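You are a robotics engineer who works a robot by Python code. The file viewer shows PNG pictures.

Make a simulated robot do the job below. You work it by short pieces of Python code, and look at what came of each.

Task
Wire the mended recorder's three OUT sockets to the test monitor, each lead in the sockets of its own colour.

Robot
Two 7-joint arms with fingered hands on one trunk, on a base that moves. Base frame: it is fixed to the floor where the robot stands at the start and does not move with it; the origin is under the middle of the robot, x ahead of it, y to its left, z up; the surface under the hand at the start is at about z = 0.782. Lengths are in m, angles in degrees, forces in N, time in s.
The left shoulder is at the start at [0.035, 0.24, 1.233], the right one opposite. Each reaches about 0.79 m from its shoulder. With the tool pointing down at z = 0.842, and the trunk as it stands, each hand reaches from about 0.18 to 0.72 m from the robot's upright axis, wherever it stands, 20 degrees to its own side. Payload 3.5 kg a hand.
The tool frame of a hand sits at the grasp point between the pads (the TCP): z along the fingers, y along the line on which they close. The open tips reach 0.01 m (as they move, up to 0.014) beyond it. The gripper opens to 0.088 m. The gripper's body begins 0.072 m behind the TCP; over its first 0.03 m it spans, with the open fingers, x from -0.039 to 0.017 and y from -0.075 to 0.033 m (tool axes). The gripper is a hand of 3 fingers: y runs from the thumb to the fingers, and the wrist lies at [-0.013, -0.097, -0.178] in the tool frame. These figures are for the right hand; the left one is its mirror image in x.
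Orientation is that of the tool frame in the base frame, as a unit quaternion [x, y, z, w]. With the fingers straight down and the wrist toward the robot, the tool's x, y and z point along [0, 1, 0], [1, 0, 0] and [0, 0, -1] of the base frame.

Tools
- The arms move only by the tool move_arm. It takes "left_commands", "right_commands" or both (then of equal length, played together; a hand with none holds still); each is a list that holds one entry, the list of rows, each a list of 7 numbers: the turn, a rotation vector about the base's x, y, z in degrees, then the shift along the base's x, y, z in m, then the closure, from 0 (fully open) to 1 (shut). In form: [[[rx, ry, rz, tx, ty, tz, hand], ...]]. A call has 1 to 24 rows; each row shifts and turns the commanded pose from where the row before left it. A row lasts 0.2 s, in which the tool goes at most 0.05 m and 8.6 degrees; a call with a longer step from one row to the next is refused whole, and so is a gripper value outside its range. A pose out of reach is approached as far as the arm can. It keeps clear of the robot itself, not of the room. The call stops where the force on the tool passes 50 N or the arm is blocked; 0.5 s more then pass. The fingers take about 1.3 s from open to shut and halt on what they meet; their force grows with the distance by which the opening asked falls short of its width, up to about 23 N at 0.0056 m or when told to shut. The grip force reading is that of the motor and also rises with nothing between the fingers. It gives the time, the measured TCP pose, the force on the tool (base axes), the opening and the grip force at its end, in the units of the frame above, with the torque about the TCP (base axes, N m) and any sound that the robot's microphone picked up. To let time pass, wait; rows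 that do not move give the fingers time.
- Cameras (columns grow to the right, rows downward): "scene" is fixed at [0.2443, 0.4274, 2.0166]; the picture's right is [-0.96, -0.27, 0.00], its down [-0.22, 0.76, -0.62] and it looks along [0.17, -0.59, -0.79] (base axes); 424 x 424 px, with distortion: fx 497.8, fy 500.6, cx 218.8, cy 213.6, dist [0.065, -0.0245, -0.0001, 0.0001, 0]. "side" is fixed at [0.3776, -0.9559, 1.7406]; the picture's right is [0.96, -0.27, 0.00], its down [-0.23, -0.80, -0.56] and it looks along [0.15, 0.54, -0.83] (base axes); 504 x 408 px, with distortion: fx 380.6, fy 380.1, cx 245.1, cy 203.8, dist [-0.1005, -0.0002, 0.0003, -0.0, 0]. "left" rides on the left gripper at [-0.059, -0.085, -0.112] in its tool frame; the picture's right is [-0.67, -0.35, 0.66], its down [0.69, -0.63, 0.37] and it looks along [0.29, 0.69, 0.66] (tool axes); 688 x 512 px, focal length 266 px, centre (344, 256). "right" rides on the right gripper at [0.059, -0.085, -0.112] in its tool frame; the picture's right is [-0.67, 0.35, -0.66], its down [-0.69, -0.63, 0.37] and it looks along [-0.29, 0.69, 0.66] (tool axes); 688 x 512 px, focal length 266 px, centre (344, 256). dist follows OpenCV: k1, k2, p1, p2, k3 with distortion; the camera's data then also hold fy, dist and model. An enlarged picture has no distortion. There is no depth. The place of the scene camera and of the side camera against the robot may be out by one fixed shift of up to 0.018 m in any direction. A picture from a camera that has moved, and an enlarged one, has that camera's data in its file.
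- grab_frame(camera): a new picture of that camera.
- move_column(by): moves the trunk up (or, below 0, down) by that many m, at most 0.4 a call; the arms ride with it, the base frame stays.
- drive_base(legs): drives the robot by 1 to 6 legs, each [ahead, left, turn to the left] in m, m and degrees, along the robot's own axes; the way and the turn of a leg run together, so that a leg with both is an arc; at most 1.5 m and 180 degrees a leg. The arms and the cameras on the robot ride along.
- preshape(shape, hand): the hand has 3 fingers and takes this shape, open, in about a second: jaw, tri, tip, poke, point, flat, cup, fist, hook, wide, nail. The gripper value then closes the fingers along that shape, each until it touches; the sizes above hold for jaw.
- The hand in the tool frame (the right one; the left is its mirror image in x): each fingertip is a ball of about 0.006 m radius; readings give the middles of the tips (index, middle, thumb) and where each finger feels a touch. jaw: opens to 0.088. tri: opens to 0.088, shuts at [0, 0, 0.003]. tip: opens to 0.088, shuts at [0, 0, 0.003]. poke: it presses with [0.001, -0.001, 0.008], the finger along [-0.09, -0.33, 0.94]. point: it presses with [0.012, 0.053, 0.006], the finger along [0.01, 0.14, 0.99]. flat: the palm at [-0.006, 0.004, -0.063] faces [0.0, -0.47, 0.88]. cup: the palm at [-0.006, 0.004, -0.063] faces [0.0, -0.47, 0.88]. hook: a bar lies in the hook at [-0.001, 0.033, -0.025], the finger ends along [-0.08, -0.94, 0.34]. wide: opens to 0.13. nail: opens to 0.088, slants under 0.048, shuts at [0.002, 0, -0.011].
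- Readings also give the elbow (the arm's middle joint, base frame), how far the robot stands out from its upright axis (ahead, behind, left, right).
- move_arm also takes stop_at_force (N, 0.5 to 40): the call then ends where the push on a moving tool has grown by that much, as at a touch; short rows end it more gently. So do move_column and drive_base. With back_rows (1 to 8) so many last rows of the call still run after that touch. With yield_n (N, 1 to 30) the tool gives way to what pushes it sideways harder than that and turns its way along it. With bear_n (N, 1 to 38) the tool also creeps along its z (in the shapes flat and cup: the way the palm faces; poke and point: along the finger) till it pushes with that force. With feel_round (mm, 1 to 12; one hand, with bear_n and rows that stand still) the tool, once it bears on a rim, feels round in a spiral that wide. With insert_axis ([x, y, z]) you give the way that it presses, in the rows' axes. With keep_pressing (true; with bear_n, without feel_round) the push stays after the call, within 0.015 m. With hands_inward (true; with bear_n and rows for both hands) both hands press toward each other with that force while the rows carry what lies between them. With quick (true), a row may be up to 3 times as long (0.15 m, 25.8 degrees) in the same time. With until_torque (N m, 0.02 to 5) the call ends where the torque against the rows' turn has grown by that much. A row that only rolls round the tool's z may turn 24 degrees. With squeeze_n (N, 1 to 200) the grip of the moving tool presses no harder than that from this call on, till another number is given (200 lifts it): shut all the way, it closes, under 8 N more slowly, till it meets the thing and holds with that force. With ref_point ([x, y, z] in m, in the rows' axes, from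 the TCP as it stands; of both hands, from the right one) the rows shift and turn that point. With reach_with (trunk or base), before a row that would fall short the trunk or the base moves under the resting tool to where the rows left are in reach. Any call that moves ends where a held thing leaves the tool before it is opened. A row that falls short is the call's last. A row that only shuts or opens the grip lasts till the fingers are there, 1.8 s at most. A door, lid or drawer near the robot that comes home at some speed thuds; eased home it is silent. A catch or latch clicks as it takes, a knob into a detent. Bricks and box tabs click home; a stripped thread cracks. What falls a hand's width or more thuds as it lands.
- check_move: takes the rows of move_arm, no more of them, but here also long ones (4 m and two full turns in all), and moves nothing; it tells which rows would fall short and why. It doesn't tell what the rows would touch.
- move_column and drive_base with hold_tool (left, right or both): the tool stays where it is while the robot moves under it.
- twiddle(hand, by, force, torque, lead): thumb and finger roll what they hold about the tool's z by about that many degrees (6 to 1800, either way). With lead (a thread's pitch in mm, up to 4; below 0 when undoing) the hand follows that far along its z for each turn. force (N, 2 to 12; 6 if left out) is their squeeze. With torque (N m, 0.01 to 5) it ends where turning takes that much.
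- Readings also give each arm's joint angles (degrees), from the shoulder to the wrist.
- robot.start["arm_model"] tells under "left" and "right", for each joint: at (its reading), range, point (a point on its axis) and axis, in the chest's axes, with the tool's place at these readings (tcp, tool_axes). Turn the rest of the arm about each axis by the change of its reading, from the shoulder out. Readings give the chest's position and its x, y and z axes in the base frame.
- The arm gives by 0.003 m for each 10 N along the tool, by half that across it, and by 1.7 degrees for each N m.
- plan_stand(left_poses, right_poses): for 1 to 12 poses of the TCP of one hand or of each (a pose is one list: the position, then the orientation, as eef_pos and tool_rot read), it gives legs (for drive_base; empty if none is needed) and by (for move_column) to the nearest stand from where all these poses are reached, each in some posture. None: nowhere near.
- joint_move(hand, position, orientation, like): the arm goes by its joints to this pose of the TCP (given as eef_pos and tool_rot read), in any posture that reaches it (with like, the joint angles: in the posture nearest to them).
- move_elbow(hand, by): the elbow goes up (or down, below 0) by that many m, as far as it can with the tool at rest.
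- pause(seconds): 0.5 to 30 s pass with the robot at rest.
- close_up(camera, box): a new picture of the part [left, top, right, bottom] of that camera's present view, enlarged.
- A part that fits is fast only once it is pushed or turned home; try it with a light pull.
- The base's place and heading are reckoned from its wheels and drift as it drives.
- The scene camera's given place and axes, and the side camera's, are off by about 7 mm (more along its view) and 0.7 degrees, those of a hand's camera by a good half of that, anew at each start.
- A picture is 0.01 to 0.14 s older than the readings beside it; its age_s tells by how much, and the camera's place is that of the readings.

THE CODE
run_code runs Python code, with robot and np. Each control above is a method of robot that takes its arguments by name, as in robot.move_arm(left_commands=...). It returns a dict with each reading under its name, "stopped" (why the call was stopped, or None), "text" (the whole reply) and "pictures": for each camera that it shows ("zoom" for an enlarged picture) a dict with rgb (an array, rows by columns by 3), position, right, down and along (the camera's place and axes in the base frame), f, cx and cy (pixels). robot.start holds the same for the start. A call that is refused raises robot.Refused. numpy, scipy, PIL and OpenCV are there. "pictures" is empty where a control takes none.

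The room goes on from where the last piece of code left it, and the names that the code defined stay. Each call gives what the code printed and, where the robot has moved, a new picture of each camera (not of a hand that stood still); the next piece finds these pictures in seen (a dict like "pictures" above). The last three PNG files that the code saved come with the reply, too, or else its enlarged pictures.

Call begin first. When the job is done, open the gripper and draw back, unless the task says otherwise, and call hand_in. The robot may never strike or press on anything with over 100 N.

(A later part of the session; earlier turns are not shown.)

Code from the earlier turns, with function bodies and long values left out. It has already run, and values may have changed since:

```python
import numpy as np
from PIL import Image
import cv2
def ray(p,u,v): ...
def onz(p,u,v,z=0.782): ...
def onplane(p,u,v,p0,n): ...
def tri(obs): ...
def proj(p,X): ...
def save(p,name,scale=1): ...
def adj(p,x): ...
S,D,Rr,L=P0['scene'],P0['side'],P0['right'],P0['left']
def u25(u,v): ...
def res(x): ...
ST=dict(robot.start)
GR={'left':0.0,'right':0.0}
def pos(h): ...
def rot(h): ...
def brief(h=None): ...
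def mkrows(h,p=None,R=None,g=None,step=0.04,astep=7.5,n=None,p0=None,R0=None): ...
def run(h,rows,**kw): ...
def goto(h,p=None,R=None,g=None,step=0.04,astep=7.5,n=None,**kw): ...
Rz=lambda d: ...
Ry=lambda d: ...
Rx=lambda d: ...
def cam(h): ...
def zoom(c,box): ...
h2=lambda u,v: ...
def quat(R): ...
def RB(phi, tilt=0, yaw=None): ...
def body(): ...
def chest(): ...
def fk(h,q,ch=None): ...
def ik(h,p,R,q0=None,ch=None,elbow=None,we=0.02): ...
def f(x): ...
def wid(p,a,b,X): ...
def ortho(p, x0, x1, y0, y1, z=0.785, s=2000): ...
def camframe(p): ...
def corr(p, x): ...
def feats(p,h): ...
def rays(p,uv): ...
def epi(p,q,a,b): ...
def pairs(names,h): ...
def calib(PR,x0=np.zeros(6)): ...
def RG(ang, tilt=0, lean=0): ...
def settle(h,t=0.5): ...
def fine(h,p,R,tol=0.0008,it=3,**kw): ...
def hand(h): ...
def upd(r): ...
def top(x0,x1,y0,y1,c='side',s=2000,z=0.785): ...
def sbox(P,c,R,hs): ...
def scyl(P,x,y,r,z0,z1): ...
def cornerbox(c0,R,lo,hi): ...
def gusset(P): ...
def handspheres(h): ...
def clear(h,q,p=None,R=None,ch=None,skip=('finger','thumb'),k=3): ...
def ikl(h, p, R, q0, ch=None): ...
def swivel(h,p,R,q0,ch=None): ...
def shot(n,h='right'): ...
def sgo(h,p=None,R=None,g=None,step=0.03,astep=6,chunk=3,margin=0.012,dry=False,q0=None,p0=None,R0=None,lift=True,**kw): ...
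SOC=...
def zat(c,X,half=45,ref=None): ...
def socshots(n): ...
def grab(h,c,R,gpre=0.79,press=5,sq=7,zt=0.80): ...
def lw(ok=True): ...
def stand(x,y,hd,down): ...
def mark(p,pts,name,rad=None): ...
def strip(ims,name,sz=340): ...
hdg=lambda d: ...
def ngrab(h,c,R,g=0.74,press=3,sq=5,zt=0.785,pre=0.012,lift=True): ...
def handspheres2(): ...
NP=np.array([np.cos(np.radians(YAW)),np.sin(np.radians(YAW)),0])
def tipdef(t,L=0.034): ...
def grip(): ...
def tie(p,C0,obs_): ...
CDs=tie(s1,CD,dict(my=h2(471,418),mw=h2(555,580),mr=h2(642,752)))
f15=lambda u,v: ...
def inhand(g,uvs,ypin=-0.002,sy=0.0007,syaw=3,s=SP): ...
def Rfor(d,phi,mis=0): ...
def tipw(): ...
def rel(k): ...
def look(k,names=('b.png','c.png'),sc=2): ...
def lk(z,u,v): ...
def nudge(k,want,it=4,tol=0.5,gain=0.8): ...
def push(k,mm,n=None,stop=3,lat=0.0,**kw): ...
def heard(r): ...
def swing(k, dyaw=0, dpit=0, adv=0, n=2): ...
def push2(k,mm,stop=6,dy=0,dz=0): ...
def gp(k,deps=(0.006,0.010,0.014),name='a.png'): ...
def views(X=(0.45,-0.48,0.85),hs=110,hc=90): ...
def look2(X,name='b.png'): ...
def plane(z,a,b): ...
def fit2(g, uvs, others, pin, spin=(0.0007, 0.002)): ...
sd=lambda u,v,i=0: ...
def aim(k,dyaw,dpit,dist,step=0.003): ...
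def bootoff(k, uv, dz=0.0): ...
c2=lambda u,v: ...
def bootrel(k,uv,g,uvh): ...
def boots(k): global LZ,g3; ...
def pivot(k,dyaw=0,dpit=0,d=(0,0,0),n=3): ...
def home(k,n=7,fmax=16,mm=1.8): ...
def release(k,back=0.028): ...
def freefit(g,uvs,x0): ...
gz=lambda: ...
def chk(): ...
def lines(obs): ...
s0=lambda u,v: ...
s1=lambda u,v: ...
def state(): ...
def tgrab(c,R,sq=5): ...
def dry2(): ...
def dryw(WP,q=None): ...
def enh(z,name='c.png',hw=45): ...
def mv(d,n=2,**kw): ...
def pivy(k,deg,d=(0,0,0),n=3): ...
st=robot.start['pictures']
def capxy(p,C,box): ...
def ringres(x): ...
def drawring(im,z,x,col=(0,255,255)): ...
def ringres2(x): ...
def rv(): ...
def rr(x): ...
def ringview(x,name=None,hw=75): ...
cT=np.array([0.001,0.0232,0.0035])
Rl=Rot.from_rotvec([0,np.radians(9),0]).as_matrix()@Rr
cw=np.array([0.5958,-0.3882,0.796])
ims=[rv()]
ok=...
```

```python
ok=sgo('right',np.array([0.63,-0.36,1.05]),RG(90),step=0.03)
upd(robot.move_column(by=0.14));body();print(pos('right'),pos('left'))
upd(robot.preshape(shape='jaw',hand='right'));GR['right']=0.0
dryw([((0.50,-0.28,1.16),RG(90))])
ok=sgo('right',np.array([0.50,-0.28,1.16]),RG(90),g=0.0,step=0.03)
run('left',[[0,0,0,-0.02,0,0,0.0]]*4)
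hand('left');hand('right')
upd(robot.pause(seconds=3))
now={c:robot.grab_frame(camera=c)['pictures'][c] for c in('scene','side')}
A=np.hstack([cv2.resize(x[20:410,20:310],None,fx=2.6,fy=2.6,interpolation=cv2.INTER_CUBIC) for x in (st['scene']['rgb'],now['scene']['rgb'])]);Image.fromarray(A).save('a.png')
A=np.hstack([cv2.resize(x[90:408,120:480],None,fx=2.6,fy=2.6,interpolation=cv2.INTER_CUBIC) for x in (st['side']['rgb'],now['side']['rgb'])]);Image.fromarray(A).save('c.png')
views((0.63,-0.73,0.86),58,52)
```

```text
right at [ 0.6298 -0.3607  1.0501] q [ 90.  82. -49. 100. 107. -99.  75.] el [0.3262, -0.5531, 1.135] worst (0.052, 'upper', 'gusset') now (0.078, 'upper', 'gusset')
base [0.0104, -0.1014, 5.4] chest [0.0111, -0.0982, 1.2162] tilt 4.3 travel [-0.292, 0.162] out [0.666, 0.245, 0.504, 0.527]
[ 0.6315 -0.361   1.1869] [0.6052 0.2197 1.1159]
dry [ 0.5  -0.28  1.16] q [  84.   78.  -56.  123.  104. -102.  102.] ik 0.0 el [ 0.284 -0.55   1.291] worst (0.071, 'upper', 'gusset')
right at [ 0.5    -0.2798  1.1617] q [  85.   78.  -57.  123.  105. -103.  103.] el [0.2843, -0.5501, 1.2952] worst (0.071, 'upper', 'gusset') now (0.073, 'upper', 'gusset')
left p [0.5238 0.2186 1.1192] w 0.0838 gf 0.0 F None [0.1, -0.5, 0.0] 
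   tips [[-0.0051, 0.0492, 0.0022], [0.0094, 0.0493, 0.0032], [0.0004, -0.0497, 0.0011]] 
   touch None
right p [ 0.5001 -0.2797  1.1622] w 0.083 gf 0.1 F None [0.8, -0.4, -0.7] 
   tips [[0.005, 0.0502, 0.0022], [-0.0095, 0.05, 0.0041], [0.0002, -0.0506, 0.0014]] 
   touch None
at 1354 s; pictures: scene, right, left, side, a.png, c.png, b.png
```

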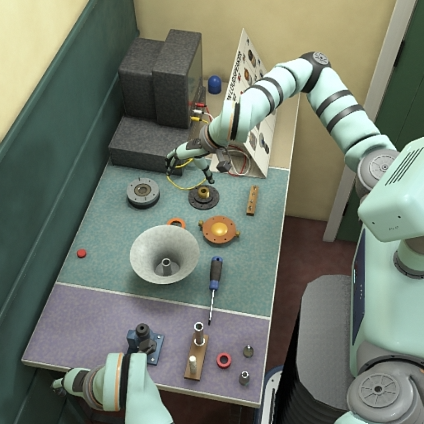

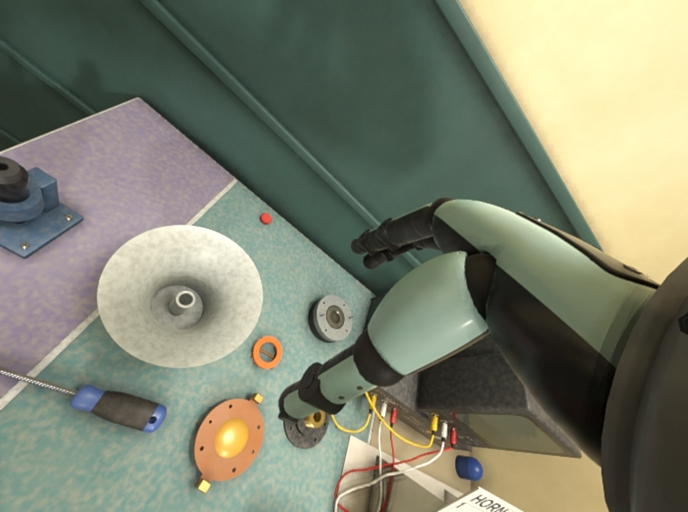

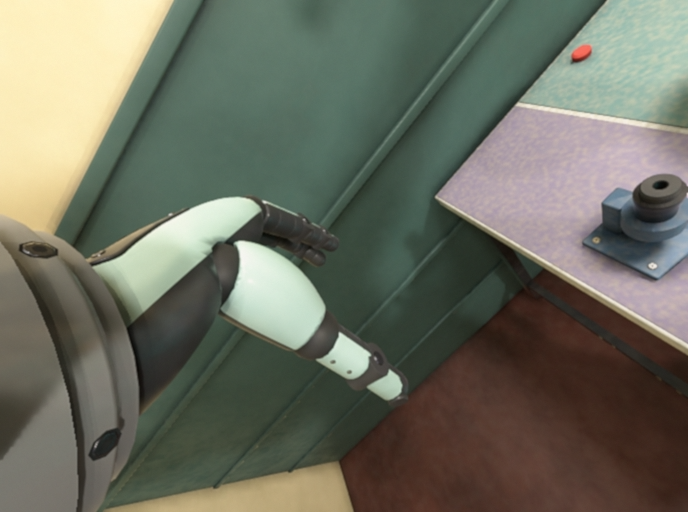

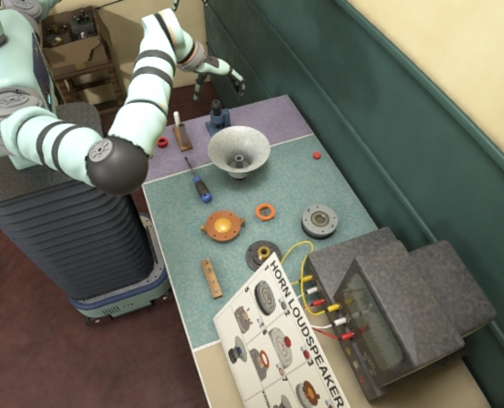

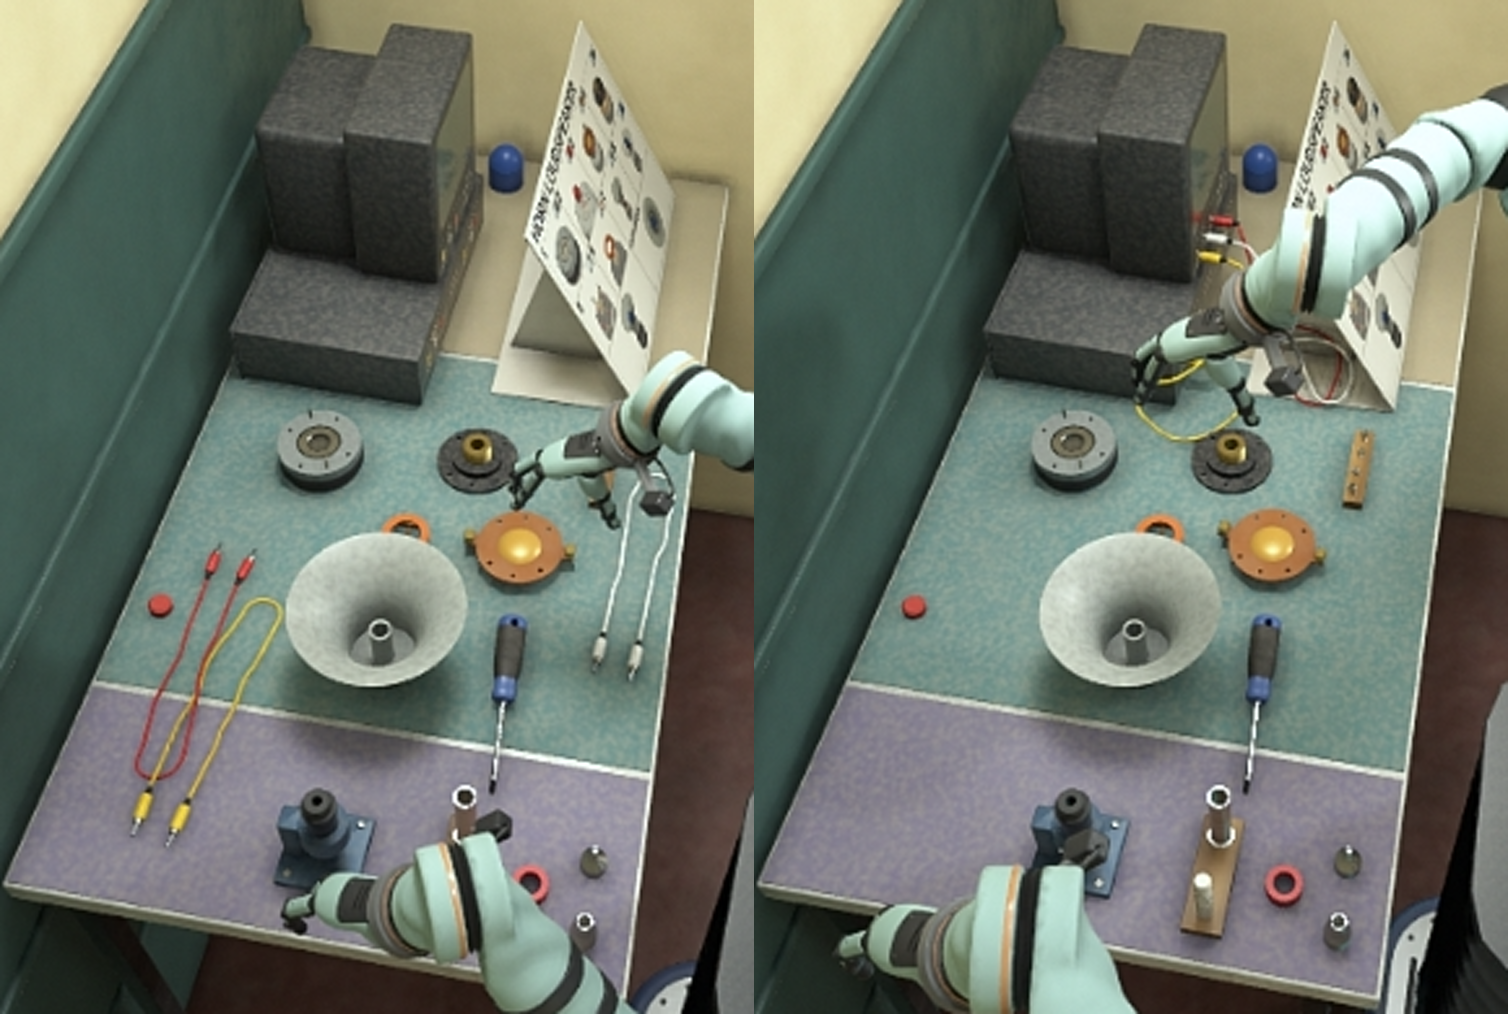

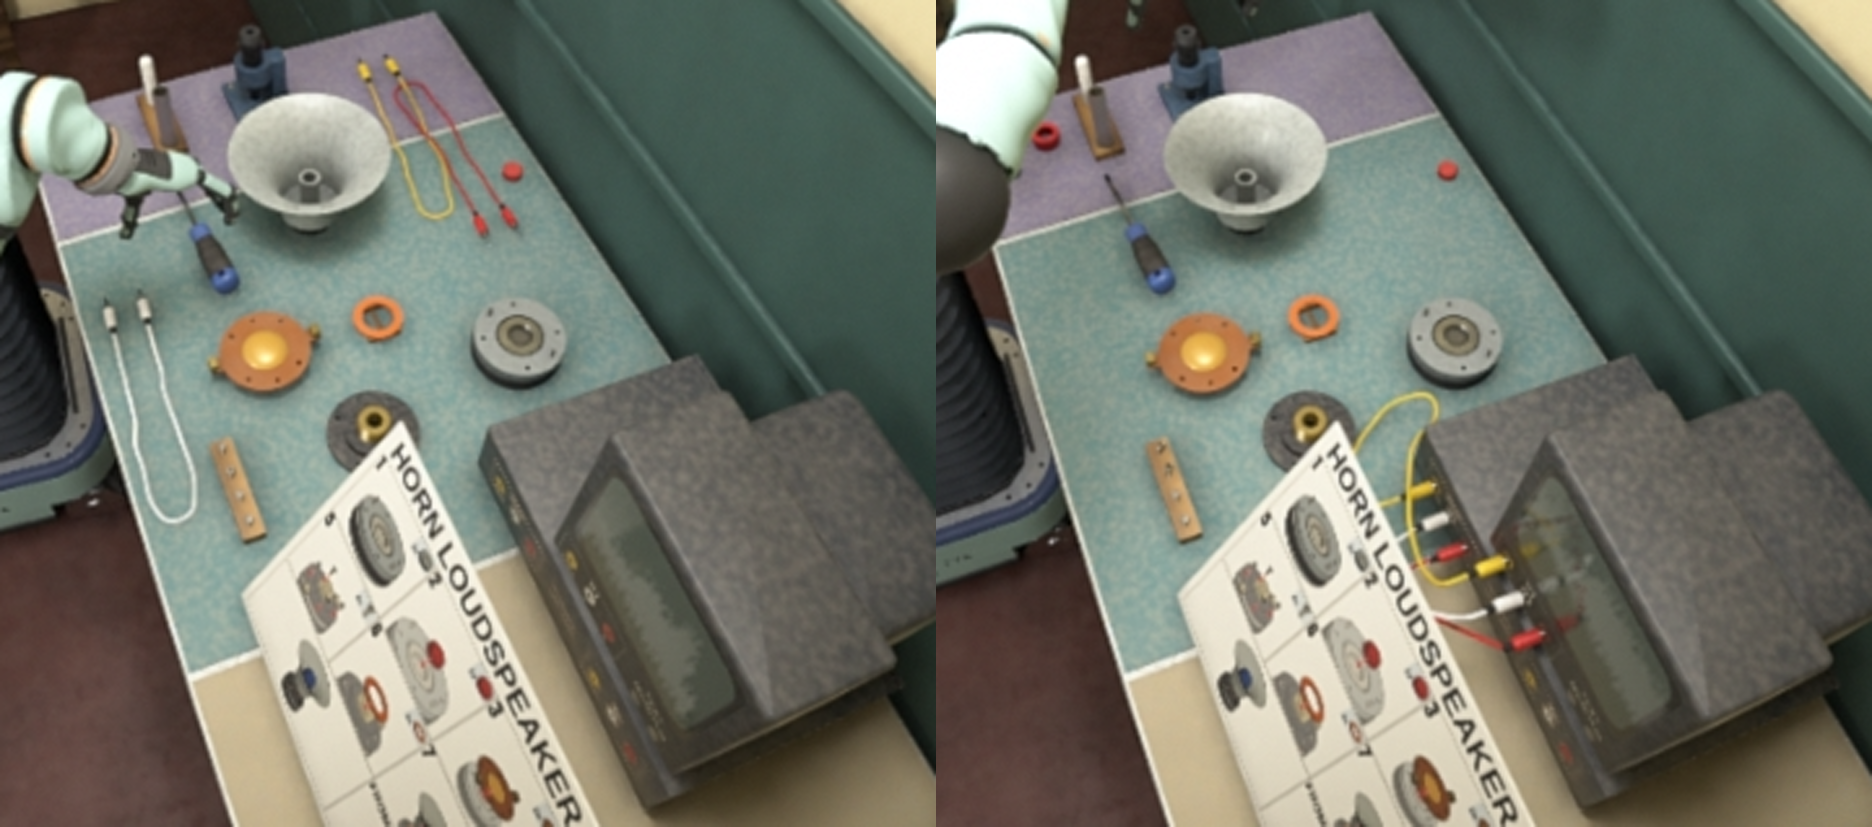

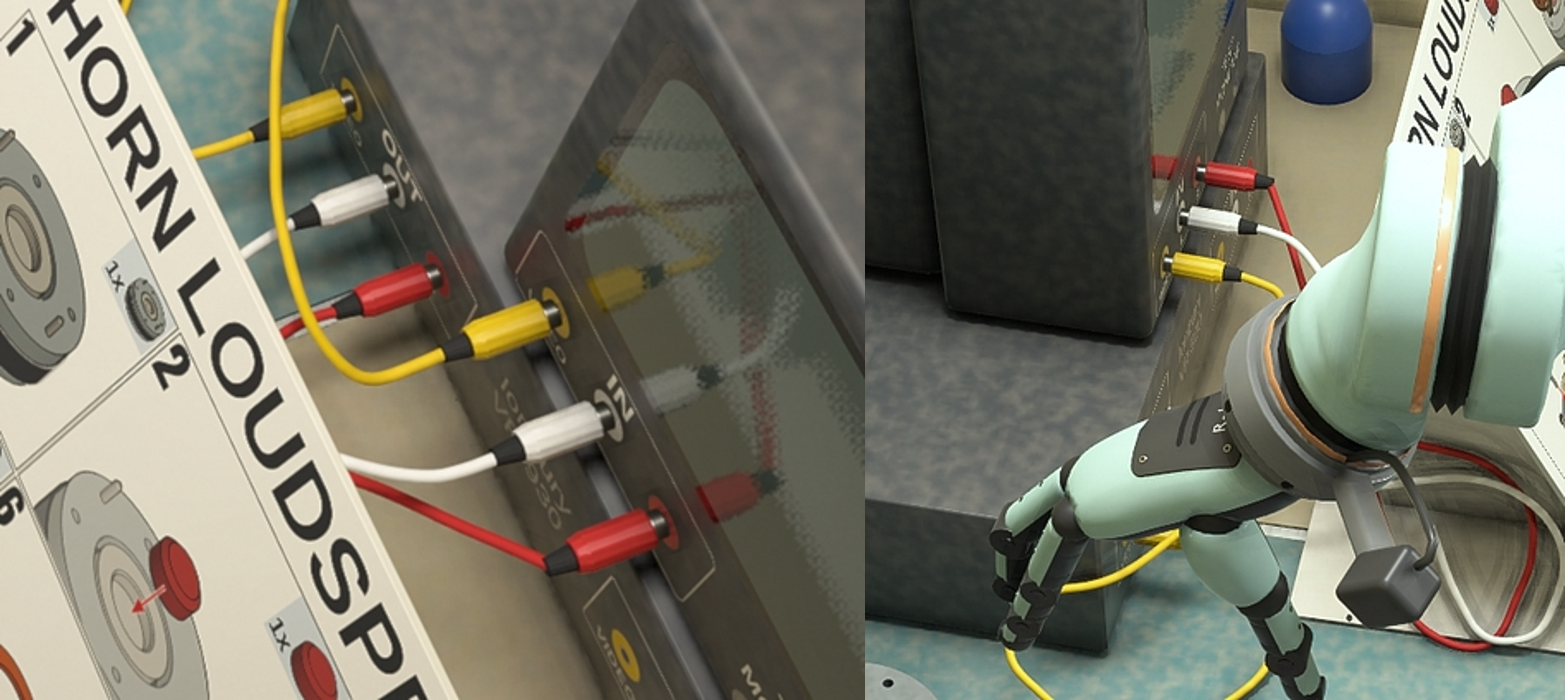

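```python
out=[]
for k in ('oy','ow','or','my','mw','mr'):
    u,v=proj(adj(D,CDs),SOC[k]-0.012*NP);H,W=D['rgb'].shape[:2];hw=42;hv=hw*H/W
    z=adj(zoom('side',[u-hw,v-hv,u+hw,v+hv]),CDs);u,v=proj(z,SOC[k]-0.012*NP);u=int(u);v=int(v)
    out.append(np.array(Image.fromarray(z['rgb'][v-55:v+55,u-70:u+70]).resize((560,440),Image.BICUBIC)))
Image.fromarray(np.vstack([np.hstack(out[:3]),np.hstack(out[3:])])).save('b.png')
```

```text
at 1354 s; pictures: b.png
```

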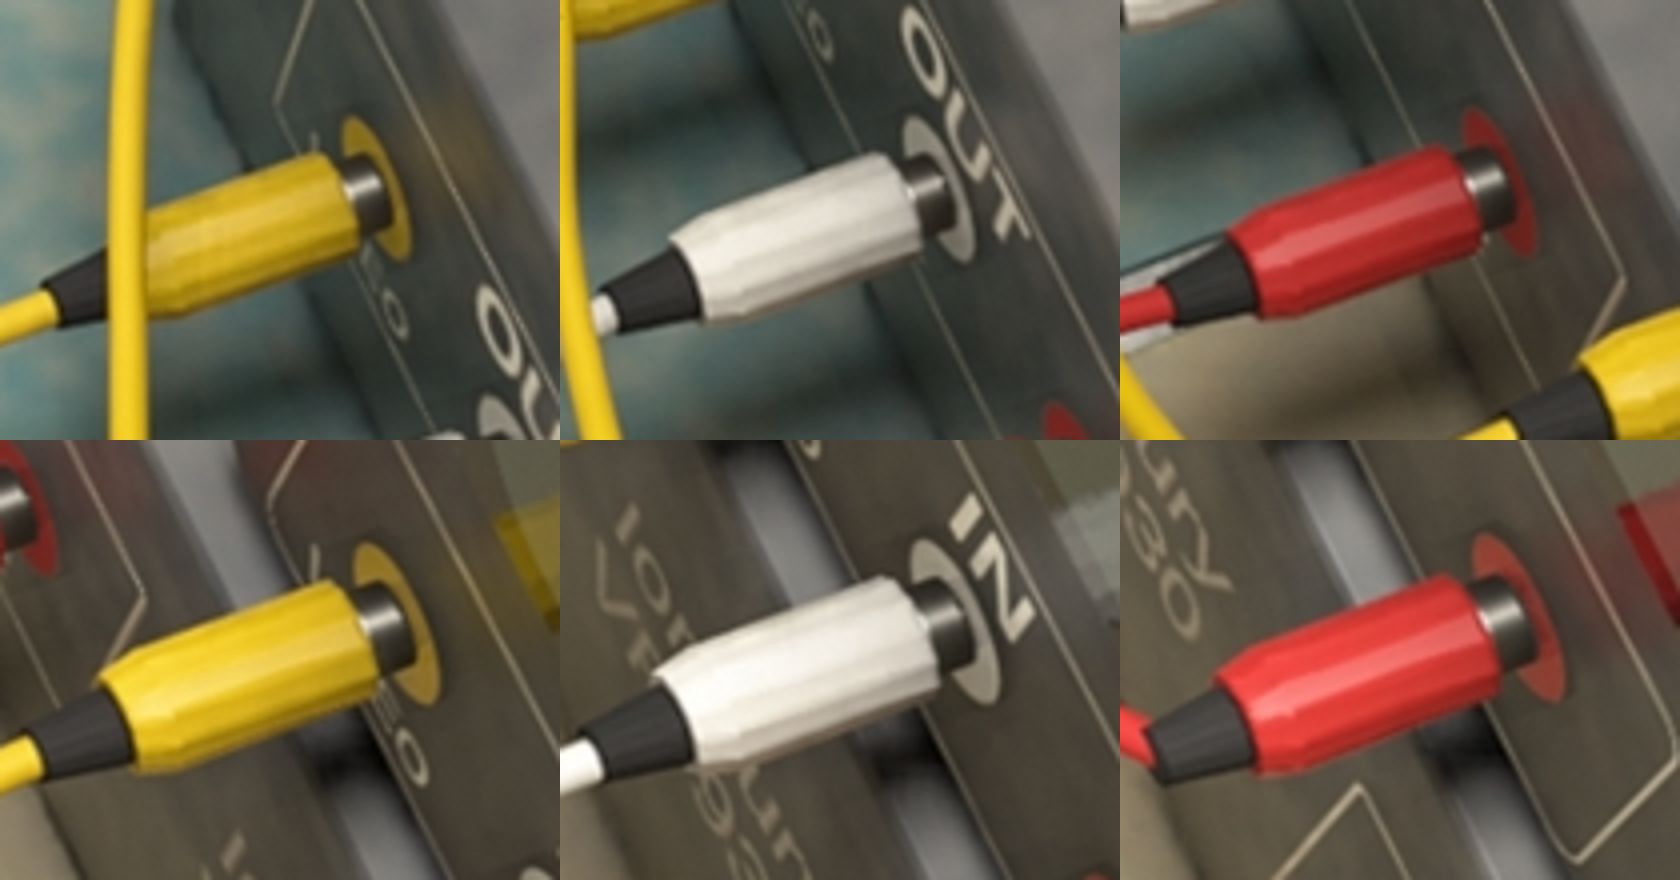

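Request:
hand_in()

```text
Handed in.
```

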